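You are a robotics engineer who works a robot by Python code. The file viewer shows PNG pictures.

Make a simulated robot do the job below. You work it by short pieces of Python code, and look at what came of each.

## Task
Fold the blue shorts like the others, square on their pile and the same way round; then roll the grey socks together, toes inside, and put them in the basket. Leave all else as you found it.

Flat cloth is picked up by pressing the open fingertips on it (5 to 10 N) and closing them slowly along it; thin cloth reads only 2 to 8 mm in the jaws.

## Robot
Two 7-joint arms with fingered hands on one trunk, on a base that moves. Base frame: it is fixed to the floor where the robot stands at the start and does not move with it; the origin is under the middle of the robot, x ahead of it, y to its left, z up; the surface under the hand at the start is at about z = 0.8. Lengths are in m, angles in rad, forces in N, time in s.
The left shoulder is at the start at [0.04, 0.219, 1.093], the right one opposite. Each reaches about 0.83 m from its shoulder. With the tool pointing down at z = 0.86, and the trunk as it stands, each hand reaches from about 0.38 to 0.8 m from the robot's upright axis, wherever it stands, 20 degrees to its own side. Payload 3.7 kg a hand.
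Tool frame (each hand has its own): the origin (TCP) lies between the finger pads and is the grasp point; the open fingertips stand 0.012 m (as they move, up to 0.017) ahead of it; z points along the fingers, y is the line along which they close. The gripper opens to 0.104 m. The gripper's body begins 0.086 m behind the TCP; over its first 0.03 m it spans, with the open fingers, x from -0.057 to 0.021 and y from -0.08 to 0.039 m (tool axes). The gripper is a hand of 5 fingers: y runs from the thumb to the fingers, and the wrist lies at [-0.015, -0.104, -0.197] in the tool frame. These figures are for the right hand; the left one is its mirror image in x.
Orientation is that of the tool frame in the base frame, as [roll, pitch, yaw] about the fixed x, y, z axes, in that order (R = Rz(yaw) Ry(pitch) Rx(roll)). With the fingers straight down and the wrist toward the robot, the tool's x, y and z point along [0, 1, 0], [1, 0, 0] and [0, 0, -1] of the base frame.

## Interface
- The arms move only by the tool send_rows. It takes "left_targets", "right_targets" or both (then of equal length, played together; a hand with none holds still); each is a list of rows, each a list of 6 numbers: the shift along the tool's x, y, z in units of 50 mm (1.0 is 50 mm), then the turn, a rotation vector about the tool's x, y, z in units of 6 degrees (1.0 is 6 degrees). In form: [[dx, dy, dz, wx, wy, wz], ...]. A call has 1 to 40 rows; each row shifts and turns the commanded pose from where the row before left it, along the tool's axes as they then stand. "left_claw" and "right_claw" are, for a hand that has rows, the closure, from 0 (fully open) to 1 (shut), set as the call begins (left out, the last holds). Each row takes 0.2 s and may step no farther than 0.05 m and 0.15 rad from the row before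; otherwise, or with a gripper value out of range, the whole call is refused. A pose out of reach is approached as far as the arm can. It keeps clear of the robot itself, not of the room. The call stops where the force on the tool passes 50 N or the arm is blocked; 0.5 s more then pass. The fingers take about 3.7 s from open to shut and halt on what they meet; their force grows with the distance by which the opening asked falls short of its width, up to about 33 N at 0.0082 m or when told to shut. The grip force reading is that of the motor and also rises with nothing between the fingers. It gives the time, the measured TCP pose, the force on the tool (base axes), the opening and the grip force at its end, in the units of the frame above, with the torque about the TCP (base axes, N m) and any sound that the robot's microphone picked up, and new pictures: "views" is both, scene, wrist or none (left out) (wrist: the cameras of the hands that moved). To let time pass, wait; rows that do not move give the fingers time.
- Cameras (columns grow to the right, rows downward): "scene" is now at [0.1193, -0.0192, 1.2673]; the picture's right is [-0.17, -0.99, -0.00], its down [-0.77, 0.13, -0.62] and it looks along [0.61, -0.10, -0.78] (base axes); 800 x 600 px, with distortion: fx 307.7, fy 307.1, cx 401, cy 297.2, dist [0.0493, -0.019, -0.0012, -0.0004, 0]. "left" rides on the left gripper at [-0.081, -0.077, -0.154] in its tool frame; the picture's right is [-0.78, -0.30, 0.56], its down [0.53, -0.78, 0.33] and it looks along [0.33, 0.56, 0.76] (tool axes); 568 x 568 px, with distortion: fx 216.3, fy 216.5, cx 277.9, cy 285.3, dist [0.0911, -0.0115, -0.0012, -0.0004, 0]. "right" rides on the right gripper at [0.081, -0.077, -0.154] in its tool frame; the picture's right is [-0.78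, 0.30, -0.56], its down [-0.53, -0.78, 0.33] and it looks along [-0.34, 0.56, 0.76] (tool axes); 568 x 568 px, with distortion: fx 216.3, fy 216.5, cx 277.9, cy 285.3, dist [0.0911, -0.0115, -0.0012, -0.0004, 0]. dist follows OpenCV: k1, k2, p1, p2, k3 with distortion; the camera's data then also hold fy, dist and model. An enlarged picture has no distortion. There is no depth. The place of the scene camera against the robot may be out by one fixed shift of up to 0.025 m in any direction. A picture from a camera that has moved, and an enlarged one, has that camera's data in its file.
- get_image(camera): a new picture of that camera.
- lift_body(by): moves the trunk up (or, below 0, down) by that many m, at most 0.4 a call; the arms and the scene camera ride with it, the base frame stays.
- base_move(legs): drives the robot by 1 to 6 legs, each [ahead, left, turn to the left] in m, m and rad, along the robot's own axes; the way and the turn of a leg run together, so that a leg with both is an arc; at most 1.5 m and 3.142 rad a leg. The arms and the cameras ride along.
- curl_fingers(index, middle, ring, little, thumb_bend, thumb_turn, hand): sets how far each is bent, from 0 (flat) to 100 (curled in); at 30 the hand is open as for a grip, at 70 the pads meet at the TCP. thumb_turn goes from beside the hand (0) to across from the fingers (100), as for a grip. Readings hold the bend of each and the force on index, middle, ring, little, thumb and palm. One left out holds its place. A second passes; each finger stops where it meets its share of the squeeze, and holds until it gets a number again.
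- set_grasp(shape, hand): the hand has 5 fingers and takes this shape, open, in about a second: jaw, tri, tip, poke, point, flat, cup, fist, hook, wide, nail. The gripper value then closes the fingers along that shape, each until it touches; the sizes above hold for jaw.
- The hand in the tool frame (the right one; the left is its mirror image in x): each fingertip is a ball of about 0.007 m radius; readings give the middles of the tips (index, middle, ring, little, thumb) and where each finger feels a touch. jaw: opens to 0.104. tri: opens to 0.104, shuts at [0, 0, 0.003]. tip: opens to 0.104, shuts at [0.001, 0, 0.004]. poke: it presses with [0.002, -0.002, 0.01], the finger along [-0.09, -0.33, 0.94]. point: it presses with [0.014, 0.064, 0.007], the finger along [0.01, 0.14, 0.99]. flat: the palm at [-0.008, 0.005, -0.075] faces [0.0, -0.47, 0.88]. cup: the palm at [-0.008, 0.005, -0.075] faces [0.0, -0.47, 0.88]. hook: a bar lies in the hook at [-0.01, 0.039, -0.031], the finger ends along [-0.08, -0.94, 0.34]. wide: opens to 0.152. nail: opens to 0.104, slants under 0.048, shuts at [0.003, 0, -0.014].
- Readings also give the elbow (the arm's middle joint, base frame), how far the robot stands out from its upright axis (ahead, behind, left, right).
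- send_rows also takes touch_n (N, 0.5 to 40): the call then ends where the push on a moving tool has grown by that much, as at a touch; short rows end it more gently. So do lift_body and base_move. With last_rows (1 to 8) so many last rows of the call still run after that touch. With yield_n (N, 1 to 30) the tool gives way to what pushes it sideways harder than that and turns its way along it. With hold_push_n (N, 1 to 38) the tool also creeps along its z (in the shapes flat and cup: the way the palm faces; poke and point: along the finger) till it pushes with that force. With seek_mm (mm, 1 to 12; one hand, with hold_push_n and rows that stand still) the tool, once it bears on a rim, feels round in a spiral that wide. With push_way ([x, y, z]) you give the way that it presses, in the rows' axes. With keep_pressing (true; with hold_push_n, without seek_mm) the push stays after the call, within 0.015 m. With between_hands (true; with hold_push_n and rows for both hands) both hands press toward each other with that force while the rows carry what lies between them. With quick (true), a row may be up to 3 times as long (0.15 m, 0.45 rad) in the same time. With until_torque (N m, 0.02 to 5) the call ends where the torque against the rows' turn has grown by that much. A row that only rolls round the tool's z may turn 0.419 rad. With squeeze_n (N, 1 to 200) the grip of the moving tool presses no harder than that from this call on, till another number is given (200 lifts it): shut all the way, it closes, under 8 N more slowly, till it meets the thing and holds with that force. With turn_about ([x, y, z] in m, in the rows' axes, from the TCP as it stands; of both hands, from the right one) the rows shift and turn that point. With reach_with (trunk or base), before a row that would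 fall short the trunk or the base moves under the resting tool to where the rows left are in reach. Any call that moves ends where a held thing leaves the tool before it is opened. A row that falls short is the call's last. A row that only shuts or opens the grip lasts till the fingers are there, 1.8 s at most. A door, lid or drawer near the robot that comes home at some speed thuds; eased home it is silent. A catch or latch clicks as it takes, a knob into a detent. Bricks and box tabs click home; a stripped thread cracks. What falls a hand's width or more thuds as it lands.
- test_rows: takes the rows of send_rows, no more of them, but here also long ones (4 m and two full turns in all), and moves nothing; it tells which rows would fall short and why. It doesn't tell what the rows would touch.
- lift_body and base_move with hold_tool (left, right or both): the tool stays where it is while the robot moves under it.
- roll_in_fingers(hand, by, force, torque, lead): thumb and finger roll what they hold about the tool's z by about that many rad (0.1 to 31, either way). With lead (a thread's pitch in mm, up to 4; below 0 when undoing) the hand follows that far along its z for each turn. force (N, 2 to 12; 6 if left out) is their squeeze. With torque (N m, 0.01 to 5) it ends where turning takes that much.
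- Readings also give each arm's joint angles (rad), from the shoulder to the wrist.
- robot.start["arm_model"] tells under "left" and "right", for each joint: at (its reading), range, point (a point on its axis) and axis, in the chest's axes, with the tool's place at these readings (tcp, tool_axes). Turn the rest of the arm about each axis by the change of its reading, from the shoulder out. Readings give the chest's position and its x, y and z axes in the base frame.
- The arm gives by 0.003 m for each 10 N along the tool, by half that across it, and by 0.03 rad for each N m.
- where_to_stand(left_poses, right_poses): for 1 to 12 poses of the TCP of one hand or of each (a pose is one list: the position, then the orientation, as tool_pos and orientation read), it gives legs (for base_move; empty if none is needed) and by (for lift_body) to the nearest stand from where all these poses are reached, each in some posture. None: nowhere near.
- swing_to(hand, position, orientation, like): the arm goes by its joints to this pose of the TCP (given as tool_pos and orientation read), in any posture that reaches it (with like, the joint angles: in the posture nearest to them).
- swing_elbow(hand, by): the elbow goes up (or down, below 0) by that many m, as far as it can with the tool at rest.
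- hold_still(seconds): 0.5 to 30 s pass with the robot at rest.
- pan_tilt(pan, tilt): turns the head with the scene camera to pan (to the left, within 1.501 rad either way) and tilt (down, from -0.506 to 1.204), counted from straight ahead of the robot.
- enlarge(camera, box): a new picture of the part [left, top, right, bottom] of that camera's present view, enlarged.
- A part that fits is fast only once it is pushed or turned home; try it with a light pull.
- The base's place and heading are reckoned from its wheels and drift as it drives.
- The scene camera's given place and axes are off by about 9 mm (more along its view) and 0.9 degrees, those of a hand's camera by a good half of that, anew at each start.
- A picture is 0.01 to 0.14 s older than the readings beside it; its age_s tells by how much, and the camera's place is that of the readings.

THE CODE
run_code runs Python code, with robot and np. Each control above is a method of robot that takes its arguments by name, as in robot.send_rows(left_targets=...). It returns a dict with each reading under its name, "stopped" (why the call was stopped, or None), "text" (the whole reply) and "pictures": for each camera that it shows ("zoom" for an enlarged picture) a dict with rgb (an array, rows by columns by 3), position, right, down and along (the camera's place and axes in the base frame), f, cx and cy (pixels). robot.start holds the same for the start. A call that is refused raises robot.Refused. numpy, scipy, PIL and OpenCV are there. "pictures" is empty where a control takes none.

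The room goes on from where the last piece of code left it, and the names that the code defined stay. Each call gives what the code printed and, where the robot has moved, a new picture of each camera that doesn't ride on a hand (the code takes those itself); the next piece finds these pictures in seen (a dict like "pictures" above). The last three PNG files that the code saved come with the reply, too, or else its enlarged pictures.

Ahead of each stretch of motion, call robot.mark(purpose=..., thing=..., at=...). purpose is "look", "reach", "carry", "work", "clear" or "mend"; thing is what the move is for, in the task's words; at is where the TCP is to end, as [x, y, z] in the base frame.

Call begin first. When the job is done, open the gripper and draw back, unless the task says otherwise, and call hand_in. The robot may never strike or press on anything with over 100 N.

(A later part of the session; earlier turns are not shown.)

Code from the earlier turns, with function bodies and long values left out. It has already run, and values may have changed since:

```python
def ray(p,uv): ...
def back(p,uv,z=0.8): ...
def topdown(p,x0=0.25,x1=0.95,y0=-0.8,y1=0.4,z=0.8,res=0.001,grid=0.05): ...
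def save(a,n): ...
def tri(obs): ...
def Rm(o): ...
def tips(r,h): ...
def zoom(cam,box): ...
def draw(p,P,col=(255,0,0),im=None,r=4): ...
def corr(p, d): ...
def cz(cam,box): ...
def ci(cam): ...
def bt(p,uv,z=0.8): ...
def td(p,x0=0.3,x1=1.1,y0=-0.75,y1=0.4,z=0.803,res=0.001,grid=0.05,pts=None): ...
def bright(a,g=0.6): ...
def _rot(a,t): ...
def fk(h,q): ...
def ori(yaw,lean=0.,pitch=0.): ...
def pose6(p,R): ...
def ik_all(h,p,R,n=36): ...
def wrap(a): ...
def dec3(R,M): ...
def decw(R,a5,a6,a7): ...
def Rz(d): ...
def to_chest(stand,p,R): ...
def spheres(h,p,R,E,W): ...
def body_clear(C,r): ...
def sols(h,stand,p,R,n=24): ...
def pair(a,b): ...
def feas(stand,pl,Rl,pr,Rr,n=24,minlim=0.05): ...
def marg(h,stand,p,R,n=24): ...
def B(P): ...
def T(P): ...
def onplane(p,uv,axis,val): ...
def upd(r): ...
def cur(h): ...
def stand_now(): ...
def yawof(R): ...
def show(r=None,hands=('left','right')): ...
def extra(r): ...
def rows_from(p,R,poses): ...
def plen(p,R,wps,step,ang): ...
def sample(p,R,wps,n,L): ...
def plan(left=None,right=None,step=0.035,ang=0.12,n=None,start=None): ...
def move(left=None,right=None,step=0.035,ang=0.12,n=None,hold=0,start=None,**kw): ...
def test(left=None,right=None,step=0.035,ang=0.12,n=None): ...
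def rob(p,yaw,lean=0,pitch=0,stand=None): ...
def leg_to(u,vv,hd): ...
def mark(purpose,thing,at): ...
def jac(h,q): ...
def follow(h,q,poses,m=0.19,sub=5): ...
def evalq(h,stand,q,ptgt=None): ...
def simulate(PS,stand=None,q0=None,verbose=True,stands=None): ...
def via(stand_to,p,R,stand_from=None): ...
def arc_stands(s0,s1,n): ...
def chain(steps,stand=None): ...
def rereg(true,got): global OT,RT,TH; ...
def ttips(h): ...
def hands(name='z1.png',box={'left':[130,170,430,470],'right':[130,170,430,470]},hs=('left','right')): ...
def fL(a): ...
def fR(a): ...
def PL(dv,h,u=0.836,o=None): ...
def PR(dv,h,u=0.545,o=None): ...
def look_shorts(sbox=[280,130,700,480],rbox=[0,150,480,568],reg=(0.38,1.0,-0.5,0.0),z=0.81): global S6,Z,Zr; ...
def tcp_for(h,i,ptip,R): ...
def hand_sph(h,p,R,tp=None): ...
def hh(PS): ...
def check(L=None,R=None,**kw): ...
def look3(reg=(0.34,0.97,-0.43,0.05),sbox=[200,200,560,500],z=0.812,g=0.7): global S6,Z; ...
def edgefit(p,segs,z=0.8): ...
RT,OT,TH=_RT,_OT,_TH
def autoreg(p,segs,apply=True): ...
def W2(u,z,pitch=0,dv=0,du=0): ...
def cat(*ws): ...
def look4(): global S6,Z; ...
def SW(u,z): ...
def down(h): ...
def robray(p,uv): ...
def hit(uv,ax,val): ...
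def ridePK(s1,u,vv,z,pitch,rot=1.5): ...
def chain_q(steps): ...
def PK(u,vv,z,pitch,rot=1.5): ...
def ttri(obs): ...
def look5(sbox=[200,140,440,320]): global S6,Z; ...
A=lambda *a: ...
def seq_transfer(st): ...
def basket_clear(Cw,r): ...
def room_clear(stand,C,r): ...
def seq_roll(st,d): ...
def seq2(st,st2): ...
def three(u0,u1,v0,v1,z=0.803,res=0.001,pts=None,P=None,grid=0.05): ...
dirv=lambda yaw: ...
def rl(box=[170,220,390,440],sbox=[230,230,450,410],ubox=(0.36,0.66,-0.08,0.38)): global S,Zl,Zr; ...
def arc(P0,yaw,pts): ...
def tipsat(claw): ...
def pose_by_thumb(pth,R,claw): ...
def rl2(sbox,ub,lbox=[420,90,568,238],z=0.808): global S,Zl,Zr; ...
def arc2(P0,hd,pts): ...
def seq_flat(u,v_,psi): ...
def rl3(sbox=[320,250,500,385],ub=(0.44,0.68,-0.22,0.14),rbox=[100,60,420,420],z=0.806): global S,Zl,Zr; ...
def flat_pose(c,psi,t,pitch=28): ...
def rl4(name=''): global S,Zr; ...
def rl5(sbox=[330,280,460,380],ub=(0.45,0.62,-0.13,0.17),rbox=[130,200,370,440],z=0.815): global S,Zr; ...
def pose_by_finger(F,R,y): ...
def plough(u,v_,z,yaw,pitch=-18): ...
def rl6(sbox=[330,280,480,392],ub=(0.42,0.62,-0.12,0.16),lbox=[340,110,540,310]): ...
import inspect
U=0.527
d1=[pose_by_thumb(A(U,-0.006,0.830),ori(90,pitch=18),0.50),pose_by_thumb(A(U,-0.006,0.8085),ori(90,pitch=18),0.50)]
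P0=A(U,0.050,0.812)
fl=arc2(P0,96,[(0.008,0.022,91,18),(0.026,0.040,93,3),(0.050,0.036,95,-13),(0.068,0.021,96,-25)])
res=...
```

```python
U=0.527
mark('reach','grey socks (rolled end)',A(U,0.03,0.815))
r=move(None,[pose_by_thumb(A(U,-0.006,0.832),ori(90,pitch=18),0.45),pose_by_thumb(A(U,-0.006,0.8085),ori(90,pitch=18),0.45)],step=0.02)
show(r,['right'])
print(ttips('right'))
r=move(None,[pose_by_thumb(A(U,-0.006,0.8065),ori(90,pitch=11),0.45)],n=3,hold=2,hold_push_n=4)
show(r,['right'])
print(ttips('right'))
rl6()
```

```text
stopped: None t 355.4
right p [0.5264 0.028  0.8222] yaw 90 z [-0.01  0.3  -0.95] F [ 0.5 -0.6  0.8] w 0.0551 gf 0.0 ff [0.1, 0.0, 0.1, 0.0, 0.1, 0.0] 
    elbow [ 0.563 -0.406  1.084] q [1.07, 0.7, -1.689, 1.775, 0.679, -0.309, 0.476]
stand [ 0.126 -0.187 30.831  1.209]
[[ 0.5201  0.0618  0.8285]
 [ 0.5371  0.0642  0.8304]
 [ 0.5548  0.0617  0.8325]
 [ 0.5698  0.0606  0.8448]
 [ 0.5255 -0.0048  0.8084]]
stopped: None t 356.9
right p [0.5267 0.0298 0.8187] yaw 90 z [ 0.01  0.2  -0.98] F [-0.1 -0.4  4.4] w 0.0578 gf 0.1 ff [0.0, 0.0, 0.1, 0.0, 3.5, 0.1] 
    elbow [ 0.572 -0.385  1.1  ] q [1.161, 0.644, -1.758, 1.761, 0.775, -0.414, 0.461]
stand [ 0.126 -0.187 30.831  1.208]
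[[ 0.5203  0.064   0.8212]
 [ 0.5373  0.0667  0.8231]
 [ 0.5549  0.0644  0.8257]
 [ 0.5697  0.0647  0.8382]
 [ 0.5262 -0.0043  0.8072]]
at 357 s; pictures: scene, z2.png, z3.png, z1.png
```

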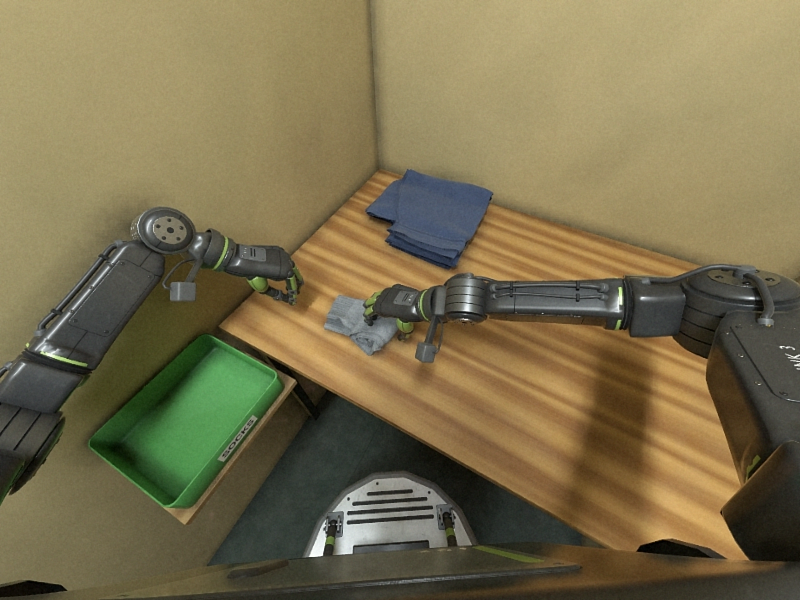

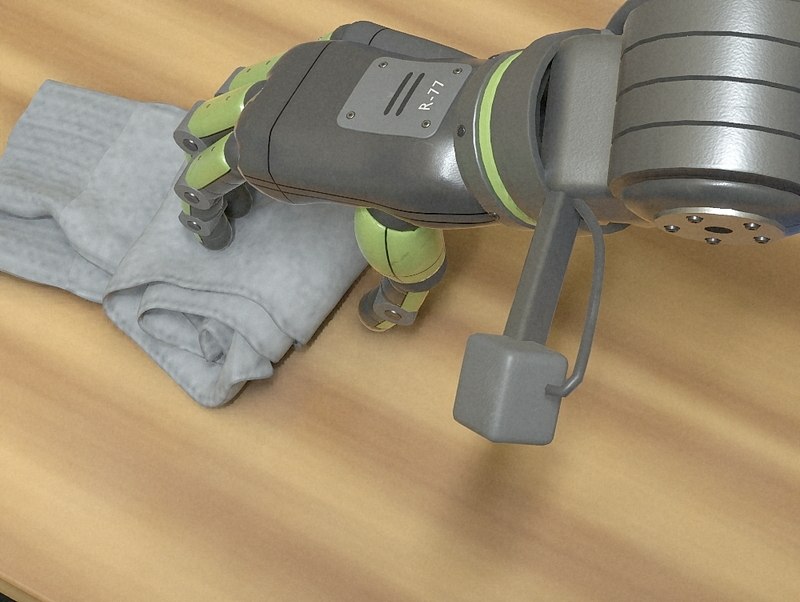

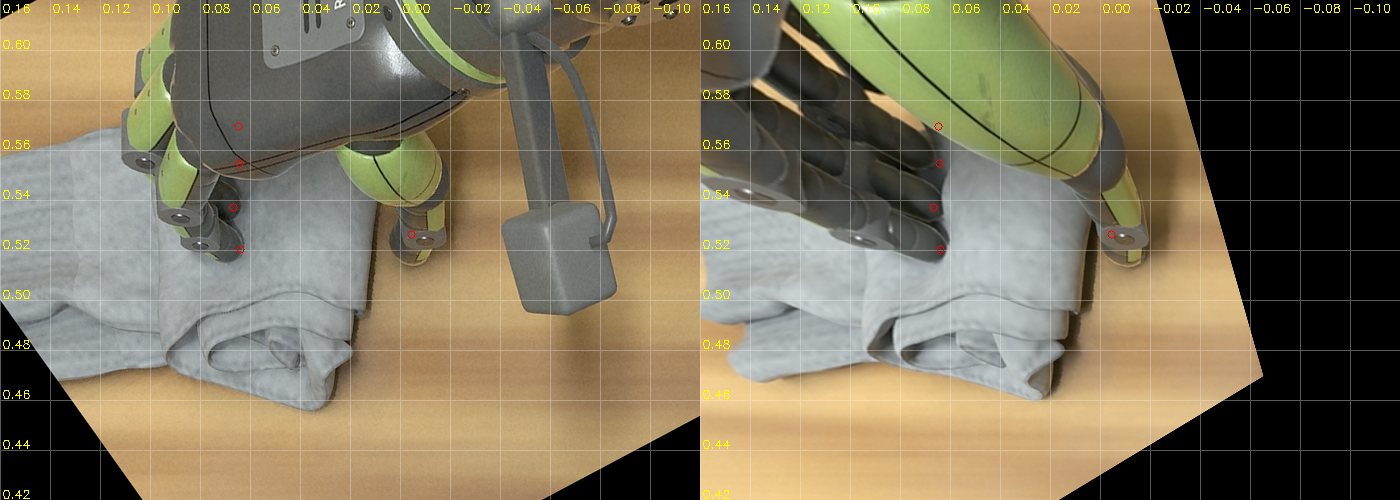

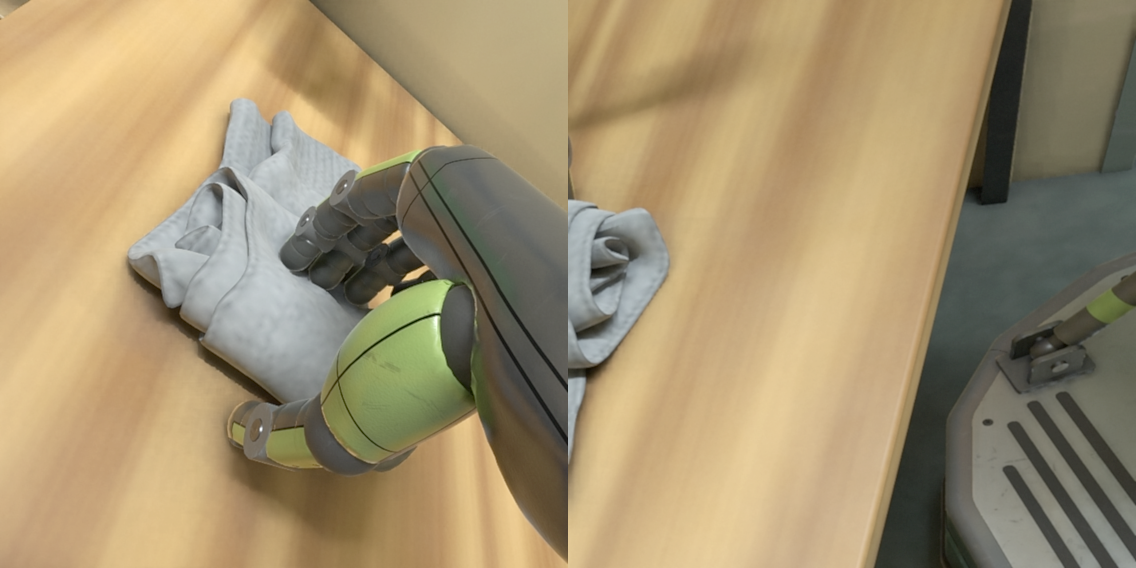

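```python
mark('work','grey socks (roll up)',A(U,0.056,0.816))
wp=[]
ys=np.linspace(0.036,0.009,11)[1:]
for i,y in enumerate(ys):
    Fz=0.8205-0.004*(i+1)/10
    pt=min(28,np.degrees(np.arcsin((Fz-0.8072)/(2*y))))
    wp.append(pose_by_finger(A(U,0.0655,Fz),ori(90,pitch=pt),y))
r=move(None,wp,n=10,hold=2,right_claw=1.0,squeeze_n=12)
show(r,['right'])
print(ttips('right'))
rl6(sbox=[305,270,445,375],ub=(0.42,0.62,-0.06,0.19),lbox=[230,120,430,320])
```

```text
stopped: None t 359.9
right p [0.5274 0.0545 0.8188] yaw 90 z [ 0.    0.47 -0.88] F [ 0.3 -3.2 10.4] w 0.0027 gf 12.1 ff [0.0, 0.1, 0.0, 0.0, 5.9, 0.0] 
    elbow [ 0.543 -0.406  1.045] q [0.892, 0.66, -1.534, 1.677, 0.552, -0.148, 0.449]
stand [ 0.126 -0.187 30.831  1.208]
[[0.522  0.0629 0.8174]
 [0.5384 0.0623 0.8176]
 [0.5553 0.0563 0.8177]
 [0.5715 0.0499 0.8298]
 [0.5278 0.0396 0.8083]]
at 360 s; pictures: scene, z2.png, z3.png, z1.png
```

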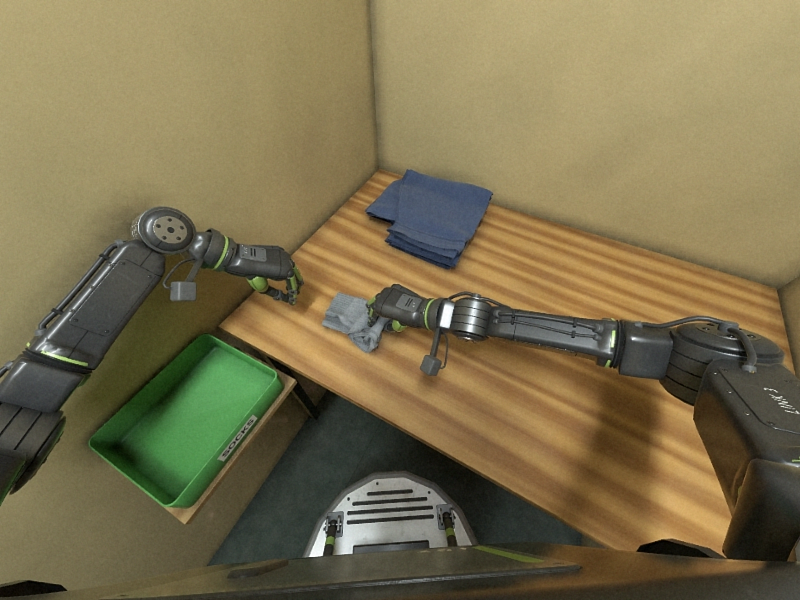

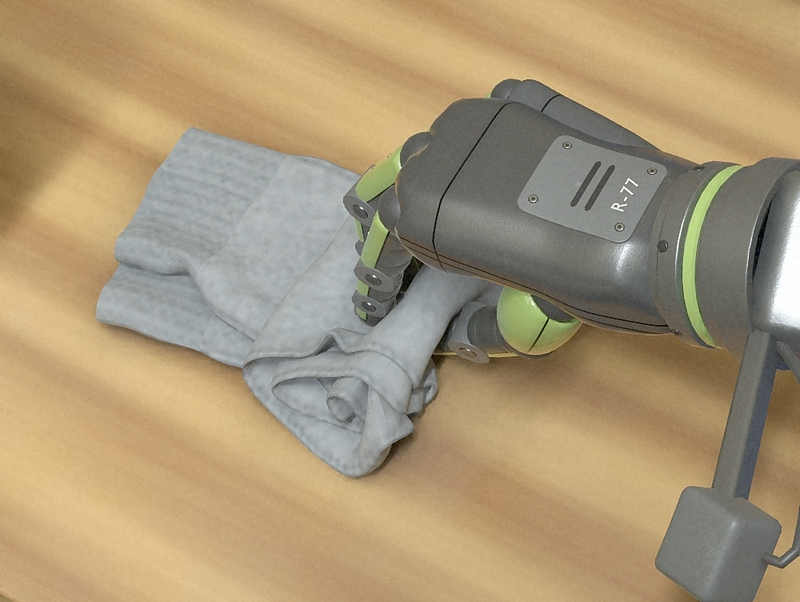

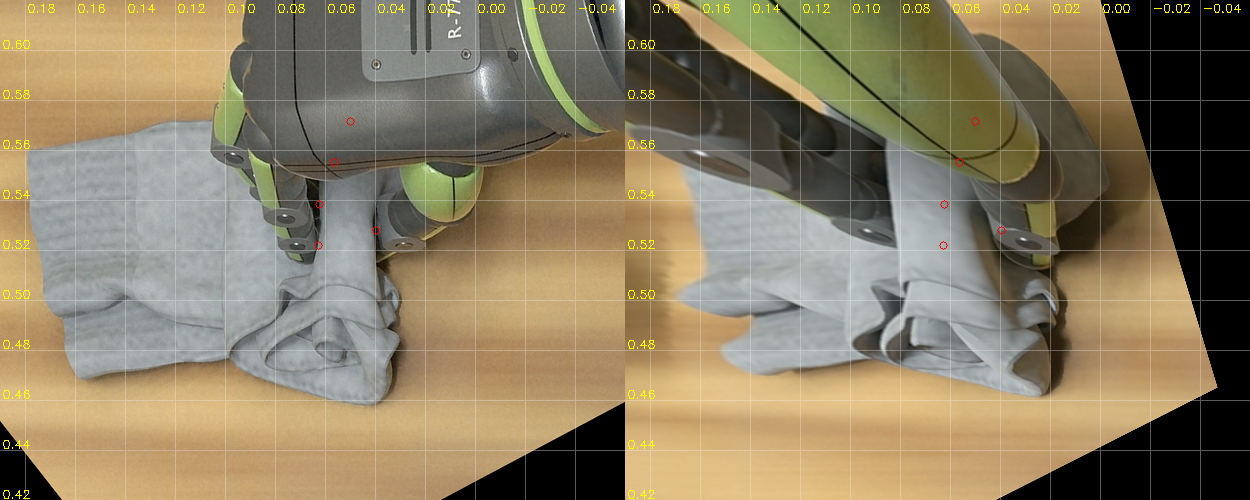

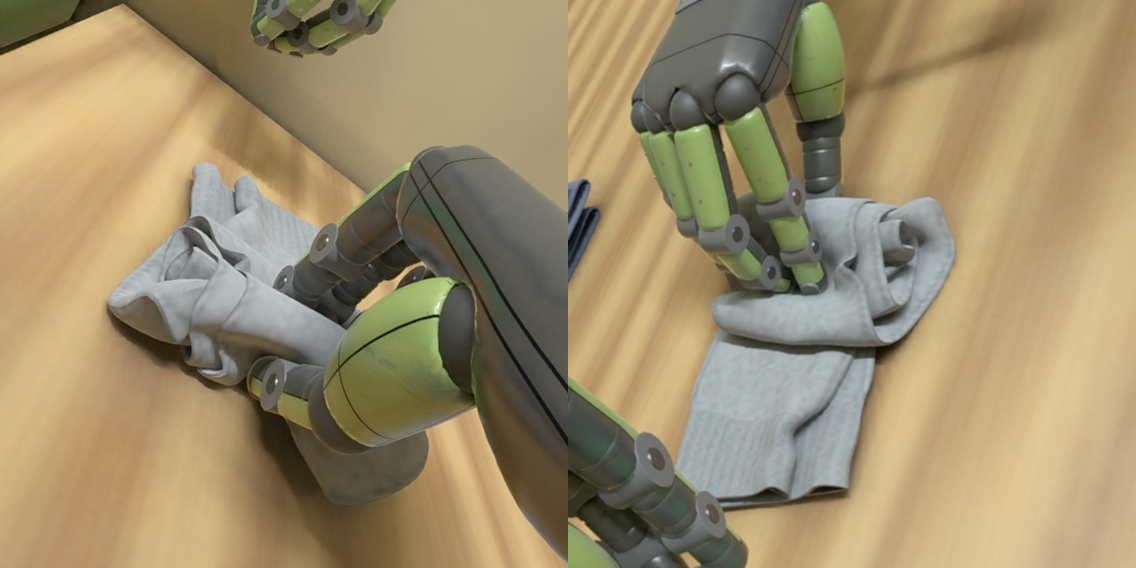

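```python
P0=A(0.5274,0.0545,0.815)
fl=arc2(P0,95,[(0.008,0.022,91,18),(0.026,0.040,93,3),(0.050,0.036,94,-13),(0.069,0.021,95,-25)])
t=test(None,fl,step=0.02)
if 'every row is in reach' in t['text']:
    mark('work','grey socks (roll up)',fl[-1][0])
    r=move(None,fl,step=0.02)
    show(r,['right'])
    print(ttips('right'))
    rl6(sbox=[290,260,430,365],ub=(0.42,0.62,-0.02,0.23),lbox=[130,120,430,420])
```

```text
8 rows: every row is in reach
right fingertips at the last pose, as now bent (base frame): [[0.528, 0.049, 0.824], [0.546, 0.048, 0.824], [0.562, 0.044, 0.829], [0.578, 0.048, 0.841], [0.533, 0.026, 0.836]]
stopped: None t 363.2
right p [0.5216 0.1234 0.8304] yaw 95 z [ 0.03 -0.42 -0.91] F [-0.4  0.5  0.5] w 0.0 gf 11.6 ff [0.0, 0.0, 0.1, 0.1, 0.1, 0.0] 
    elbow [ 0.521 -0.162  1.162] q [1.445, -0.077, -1.957, 0.969, 1.705, -0.979, -0.086]
stand [ 0.126 -0.187 30.831  1.209]
[[0.5148 0.1232 0.8262]
 [0.5334 0.124  0.825 ]
 [0.5497 0.1265 0.8301]
 [0.565  0.1332 0.8403]
 [0.525  0.102  0.8345]]
at 363 s; pictures: scene, z2.png, z3.png, z1.png
```

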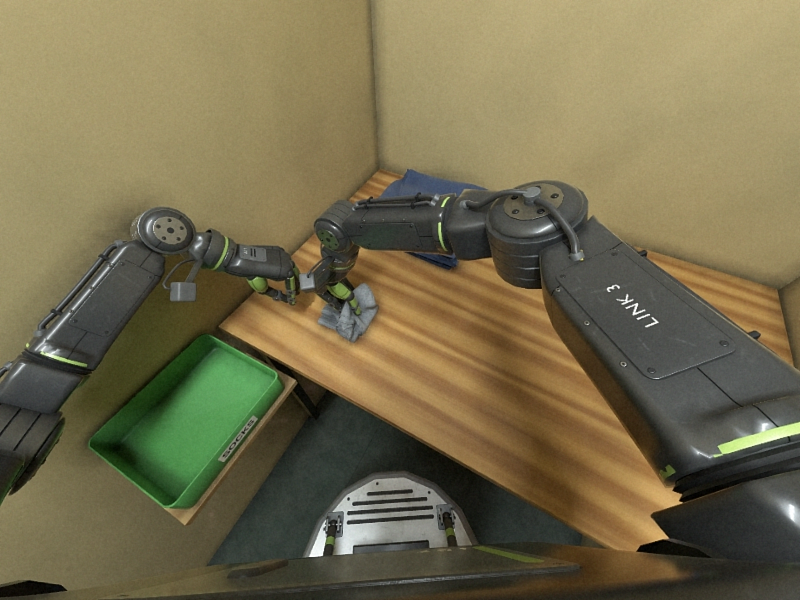

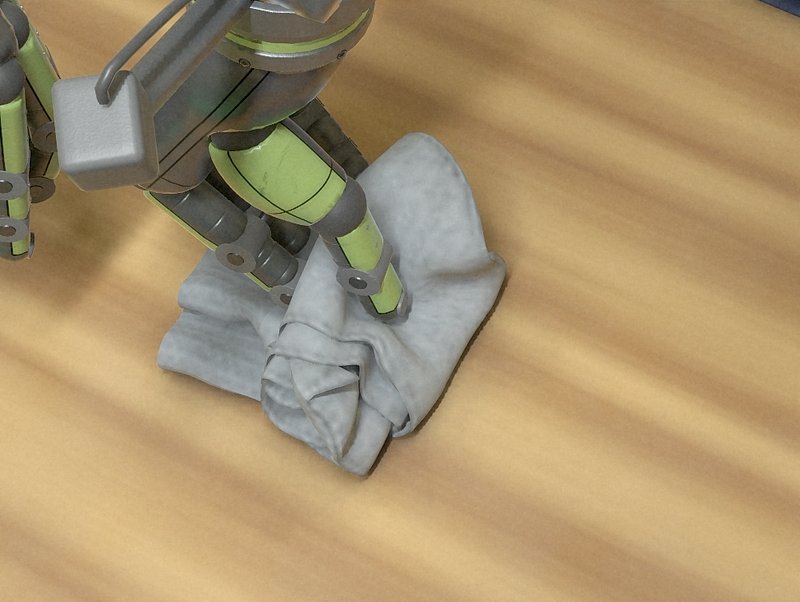

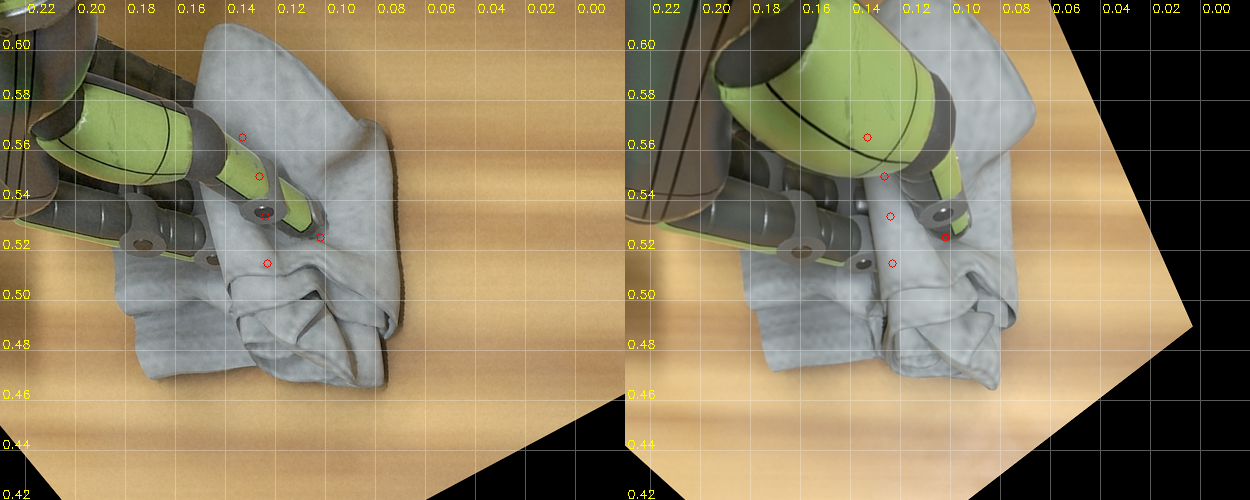

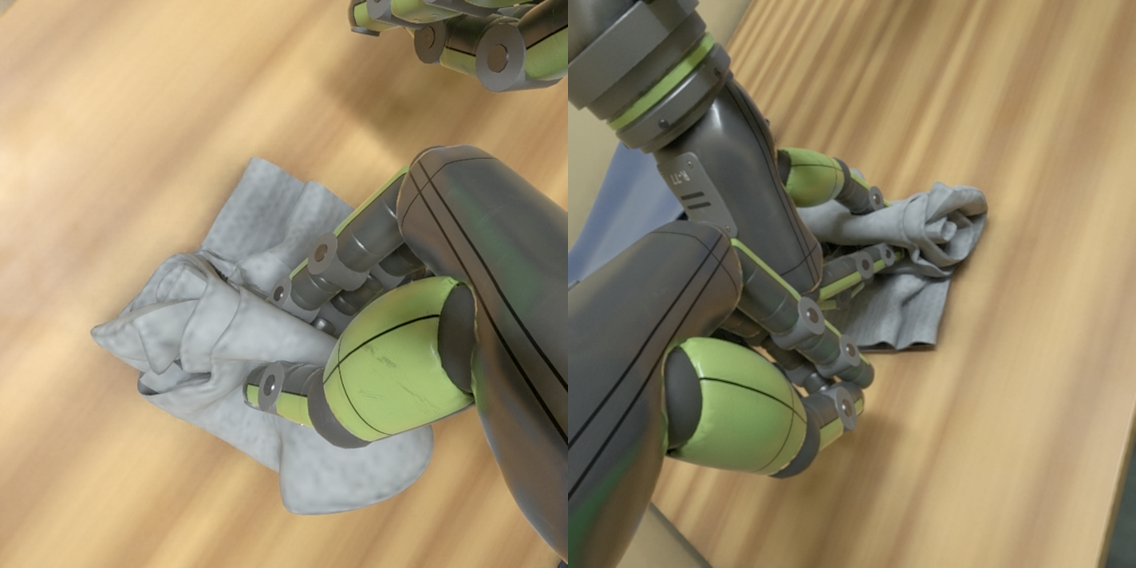

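```python
p,_R=cur('right')
wp=[(A(0.5205,0.137,0.832),ori(95,pitch=-13)),(A(0.5195,0.150,0.832),ori(95,pitch=2))]
t=test(None,wp,n=8)
if 'every row is in reach' in t['text']:
    mark('work','grey socks (roll up)',wp[-1][0])
    r=move(None,wp,n=8,hold=0,right_claw=0.66)
    show(r,['right'])
    print(ttips('right'))
    rl6(sbox=[290,260,430,365],ub=(0.42,0.62,-0.02,0.23),lbox=[130,120,430,420])
```

```text
8 rows: every row is in reach
right fingertips at the last pose, as now bent (base frame): [[0.529, 0.074, 0.828], [0.548, 0.073, 0.827], [0.564, 0.071, 0.832], [0.579, 0.069, 0.844], [0.536, 0.051, 0.827]]
stopped: None t 365.3
right p [0.5194 0.1497 0.8326] yaw 95 z [-0.    0.03 -1.  ] F [-0.2 -0.9  1.4] w 0.0334 gf 0.1 ff [0.0, 0.1, 0.0, 0.0, 0.0, 0.1] 
    elbow [ 0.558 -0.235  1.133] q [1.342, 0.185, -1.84, 1.293, 1.374, -0.536, 0.084]
stand [ 0.126 -0.187 30.831  1.209]
[[0.5109 0.1742 0.8296]
 [0.5283 0.1765 0.8286]
 [0.5454 0.1774 0.8343]
 [0.5584 0.1802 0.846 ]
 [0.5219 0.1242 0.8279]]
at 366 s; pictures: scene, z2.png, z3.png, z1.png
```

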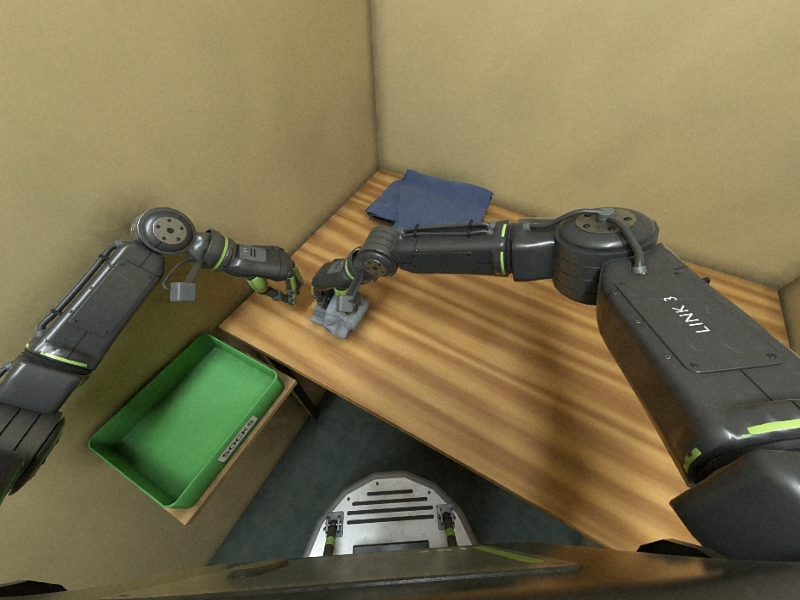

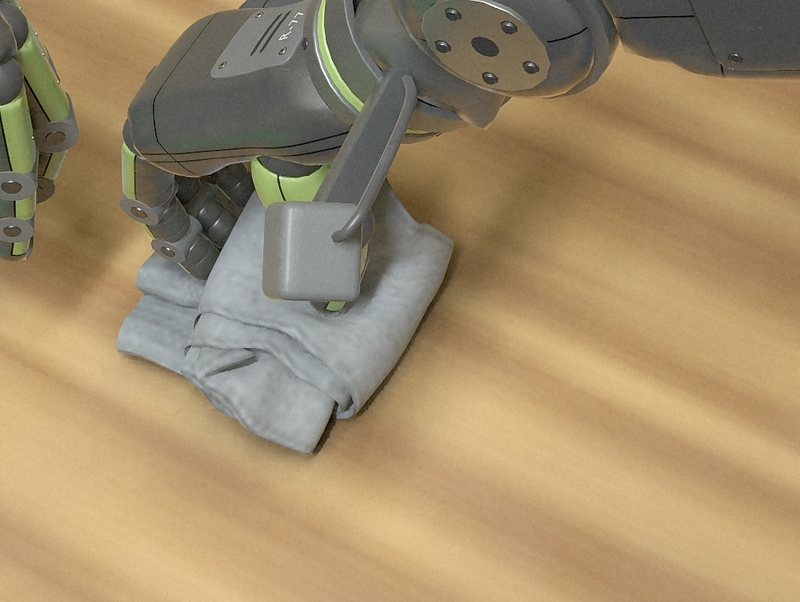

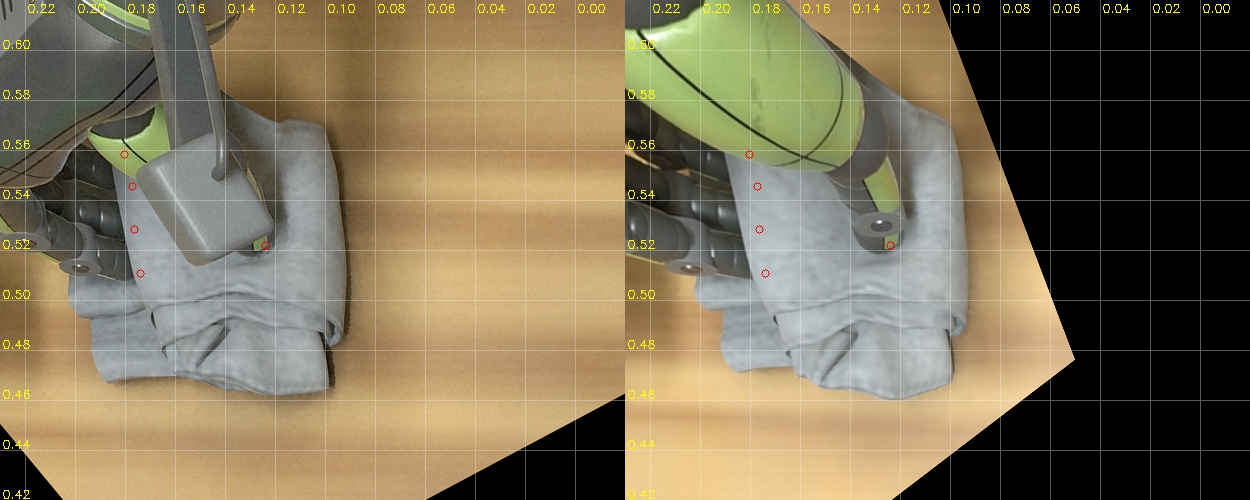

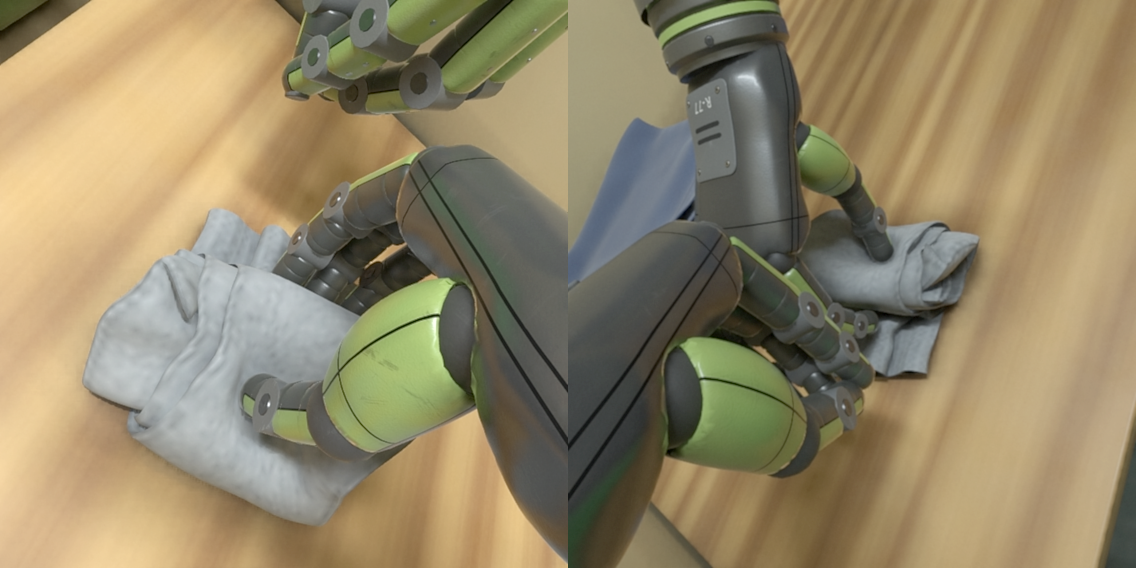

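```python
mark('clear','grey socks',A(0.522,0.14,0.885))
wp=[(A(0.5195,0.152,0.850),ori(95,pitch=4)),(A(0.522,0.140,0.885),ori(94,pitch=8))]
r=move(None,wp,n=5,right_claw=0.55)
show(r,['right'])
rl6(sbox=[280,255,420,360],ub=(0.42,0.64,0.02,0.26),lbox=[230,150,430,350])
```

```text
stopped: None t 367.3
right p [0.522  0.1399 0.8845] yaw 94 z [-0.01  0.15 -0.99] F [ 0.3 -1.1 -0.5] w 0.0471 gf 0.1 ff [0.0, 0.0, 0.0, 0.1, 0.0, 0.0] 
    elbow [ 0.576 -0.271  1.156] q [1.415, 0.312, -1.819, 1.496, 1.257, -0.483, 0.237]
stand [ 0.126 -0.187 30.831  1.208]
at 367 s; pictures: scene, z2.png, z3.png, z1.png
```

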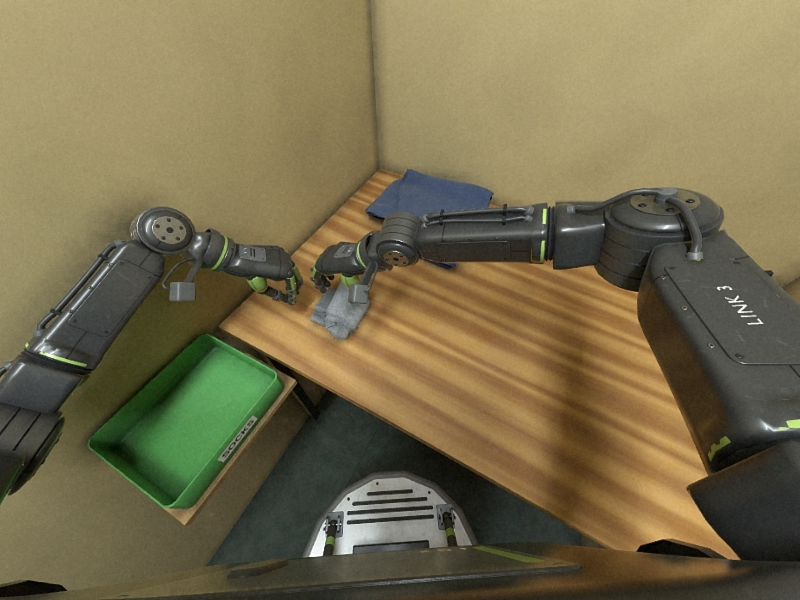

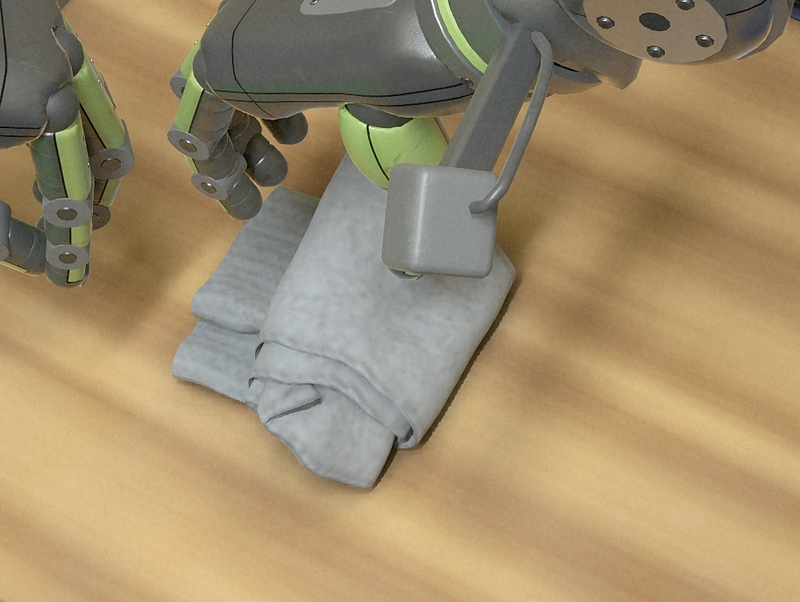

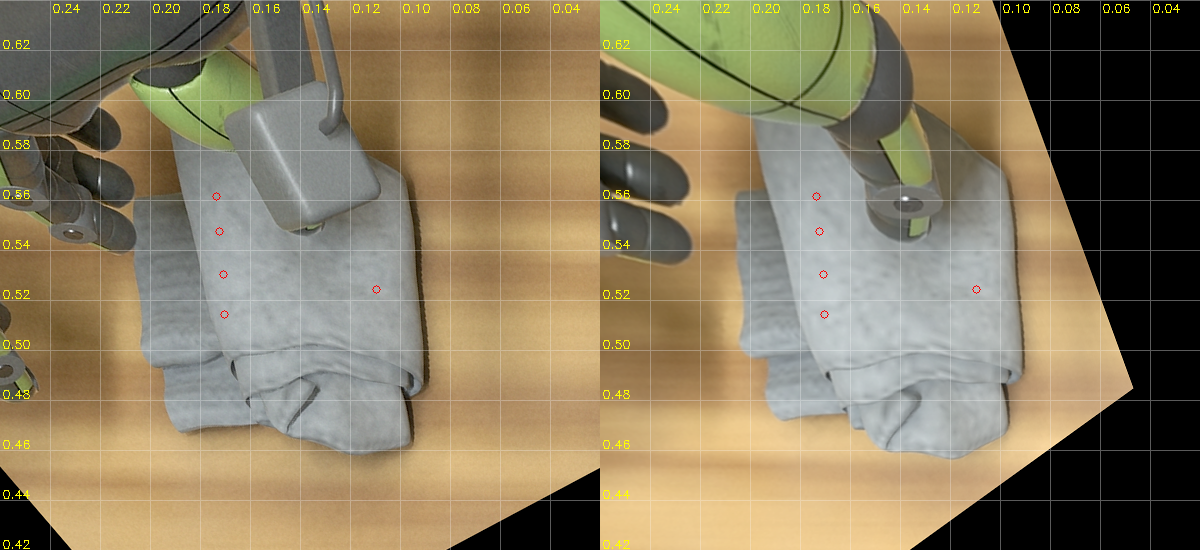

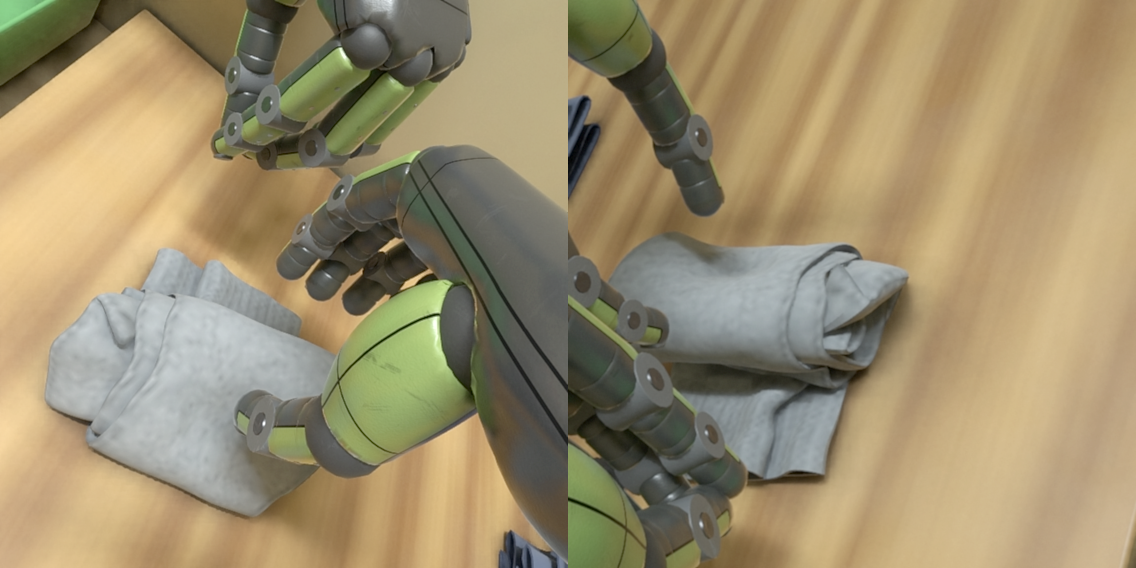

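```python
U=0.524
TH=A(U,0.078,0)
mark('reach','grey socks (roll)',A(U-0.003,0.11,0.82))
wp=[pose_by_thumb(TH+[0,0,0.848],ori(96,pitch=17),0.5),pose_by_thumb(TH+[0,0,0.8085],ori(96,pitch=19),0.5)]
r=move(None,wp,step=0.02,right_claw=0.5)
show(r,['right'])
r=move(None,[pose_by_thumb(TH+[0,0,0.8065],ori(96,pitch=12.5),0.5)],n=3,hold=2,hold_push_n=4)
show(r,['right'])
print(ttips('right'))
rl6(sbox=[280,255,420,360],ub=(0.42,0.64,0.02,0.26),lbox=[200,150,430,380])
```

```text
stopped: None t 368.6
right p [0.5205 0.1083 0.8236] yaw 96 z [-0.03  0.33 -0.94] F [ 0.8 -0.5  4. ] w 0.0517 gf 0.1 ff [0.1, 0.0, 0.0, 0.0, 0.0, 0.0] 
    elbow [ 0.571 -0.32   1.098] q [1.203, 0.445, -1.815, 1.515, 1.049, -0.188, 0.202]
Traceback (most recent call last):
  File "code168", line 6, in <module>
    show(r,['right'])
    ~~~~^^^^^^^^^^^^^
  File "code17", line 22, in show
    print('stand',np.round(stand_now(),3))
                  ~~~~~~~~^^^^^^^^^^^^^^^
ValueError: setting an array element with a sequence. The requested array has an inhomogeneous shape after 1 dimensions. The detected shape was (4,) + inhomogeneous part.
at 369 s; pictures: scene
```

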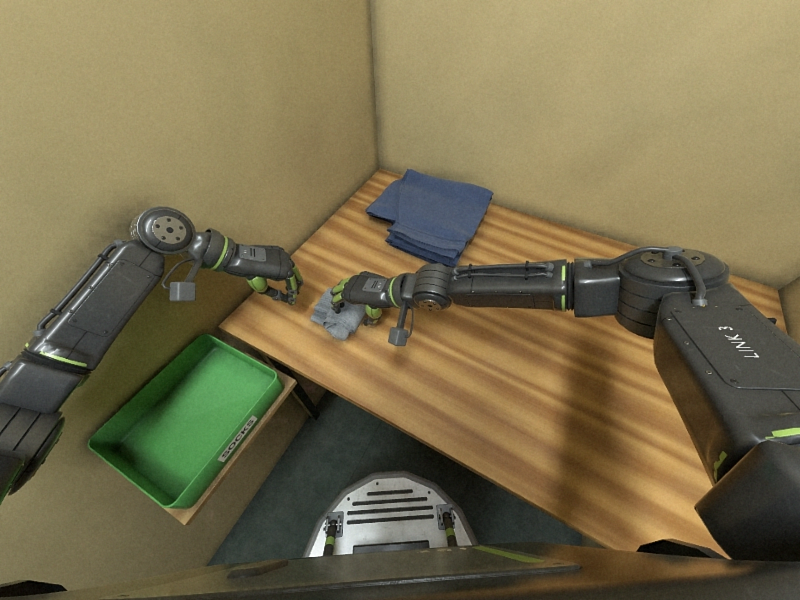

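```python
THB=TH.copy()
users=[n for n,f in list(globals().items()) if callable(f) and hasattr(f,'__code__') and 'TH' in f.__code__.co_names]
print(users)
```

```text
['stand_now', 'rereg']
at 369 s; pictures: none, as the robot has not moved
```

```python
TH=float(np.arctan2(RT[1,0],RT[0,0]))
print(TH,stand_now())
assert abs(stand_now()[2]-30.8306)<0.02
print(ttips('right'))
rl6(sbox=[280,255,420,360],ub=(0.42,0.64,0.02,0.26),lbox=[200,150,430,380])
```

```text
-0.1480957277489828 (np.float64(0.12568347093862178), np.float64(-0.18656086695324933), np.float64(30.830614174037294), 1.2081)
[[0.5109 0.1409 0.8313]
 [0.5284 0.1429 0.8308]
 [0.5445 0.1421 0.8344]
 [0.5593 0.1429 0.8471]
 [0.5232 0.0777 0.8093]]
at 369 s; pictures: z2.png, z3.png, z1.png
```

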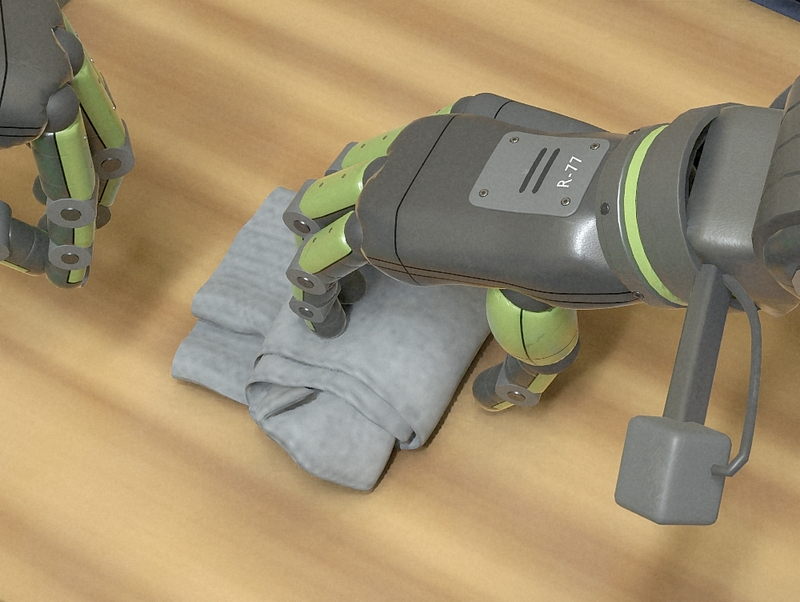

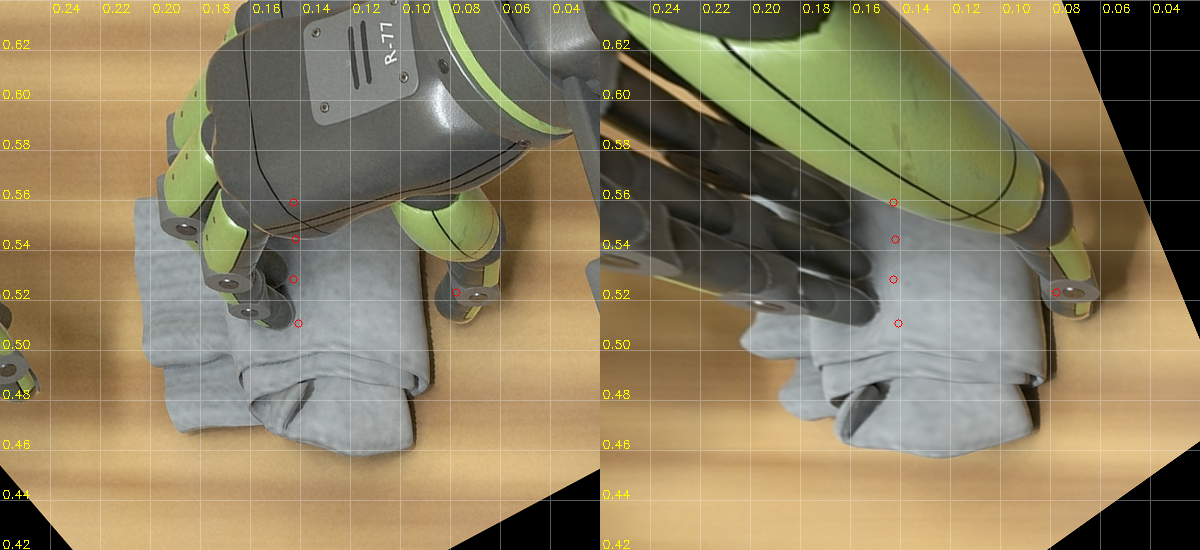

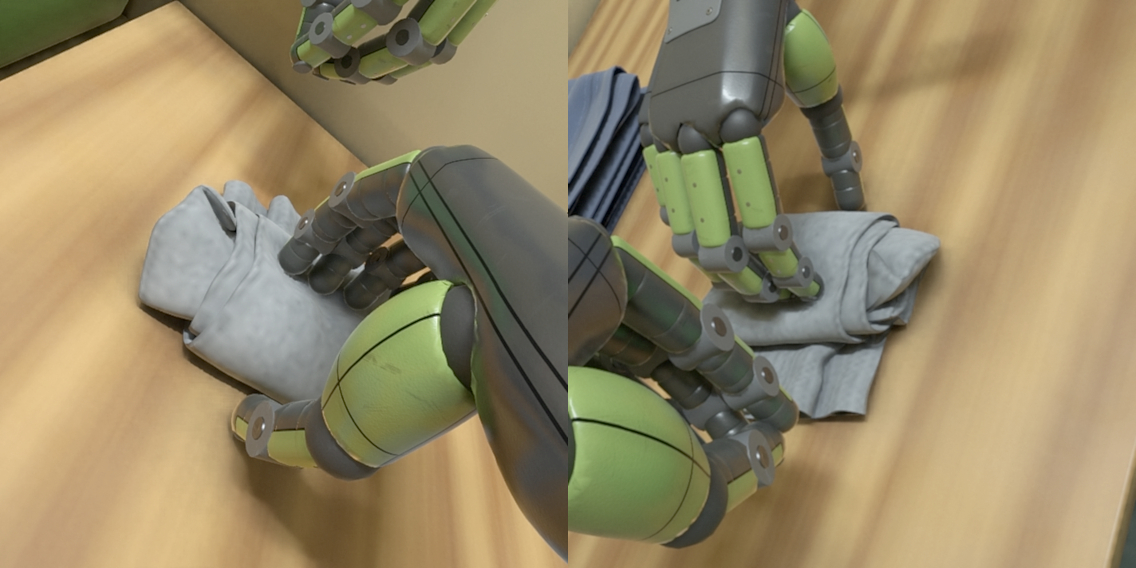

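```python
mark('work','grey socks (roll up)',A(0.518,0.134,0.818))
r=move(None,[pose_by_thumb(THB+[0,0,0.808],ori(96,pitch=12.5),0.5)],n=3,hold=0)
print(ttips('right'),r.get('right force'))
Fp=A(0.5172,0.1435,0)
wp=[]
ys=np.linspace(0.0335,0.009,10)[1:]
for i,y in enumerate(ys):
    Fz=0.822-0.004*(i+1)/9
    pt=min(28,np.degrees(np.arcsin((Fz-0.8078)/(2*y))))
    wp.append(pose_by_finger(Fp+[0,0,Fz],ori(96,pitch=pt),y))
r=move(None,wp,n=9,hold=2,right_claw=1.0,squeeze_n=12)
show(r,['right'])
print(ttips('right'))
rl6(sbox=[280,255,420,360],ub=(0.42,0.64,0.02,0.26),lbox=[200,150,430,380])
```

```text
[[0.5107 0.1436 0.8265]
 [0.5284 0.1458 0.8274]
 [0.5441 0.1462 0.8305]
 [0.5594 0.1482 0.8431]
 [0.5239 0.0799 0.8125]] None
stopped: None t 372.3
right p [0.5193 0.1334 0.8198] yaw 96 z [-0.05  0.47 -0.88] F [ 0.7 -3.8 15.4] w 0.0198 gf 11.8 ff [0.0, 0.0, 0.0, 0.0, 0.0, 0.1] 
    elbow [ 0.561 -0.311  1.079] q [1.136, 0.4, -1.81, 1.405, 1.052, 0.012, 0.154]
stand [ 0.126 -0.187 30.831  1.209]
[[0.5102 0.1496 0.8249]
 [0.5293 0.1499 0.826 ]
 [0.545  0.148  0.8241]
 [0.5607 0.1435 0.8371]
 [0.5197 0.1239 0.8128]]
at 373 s; pictures: scene, z2.png, z3.png, z1.png
```

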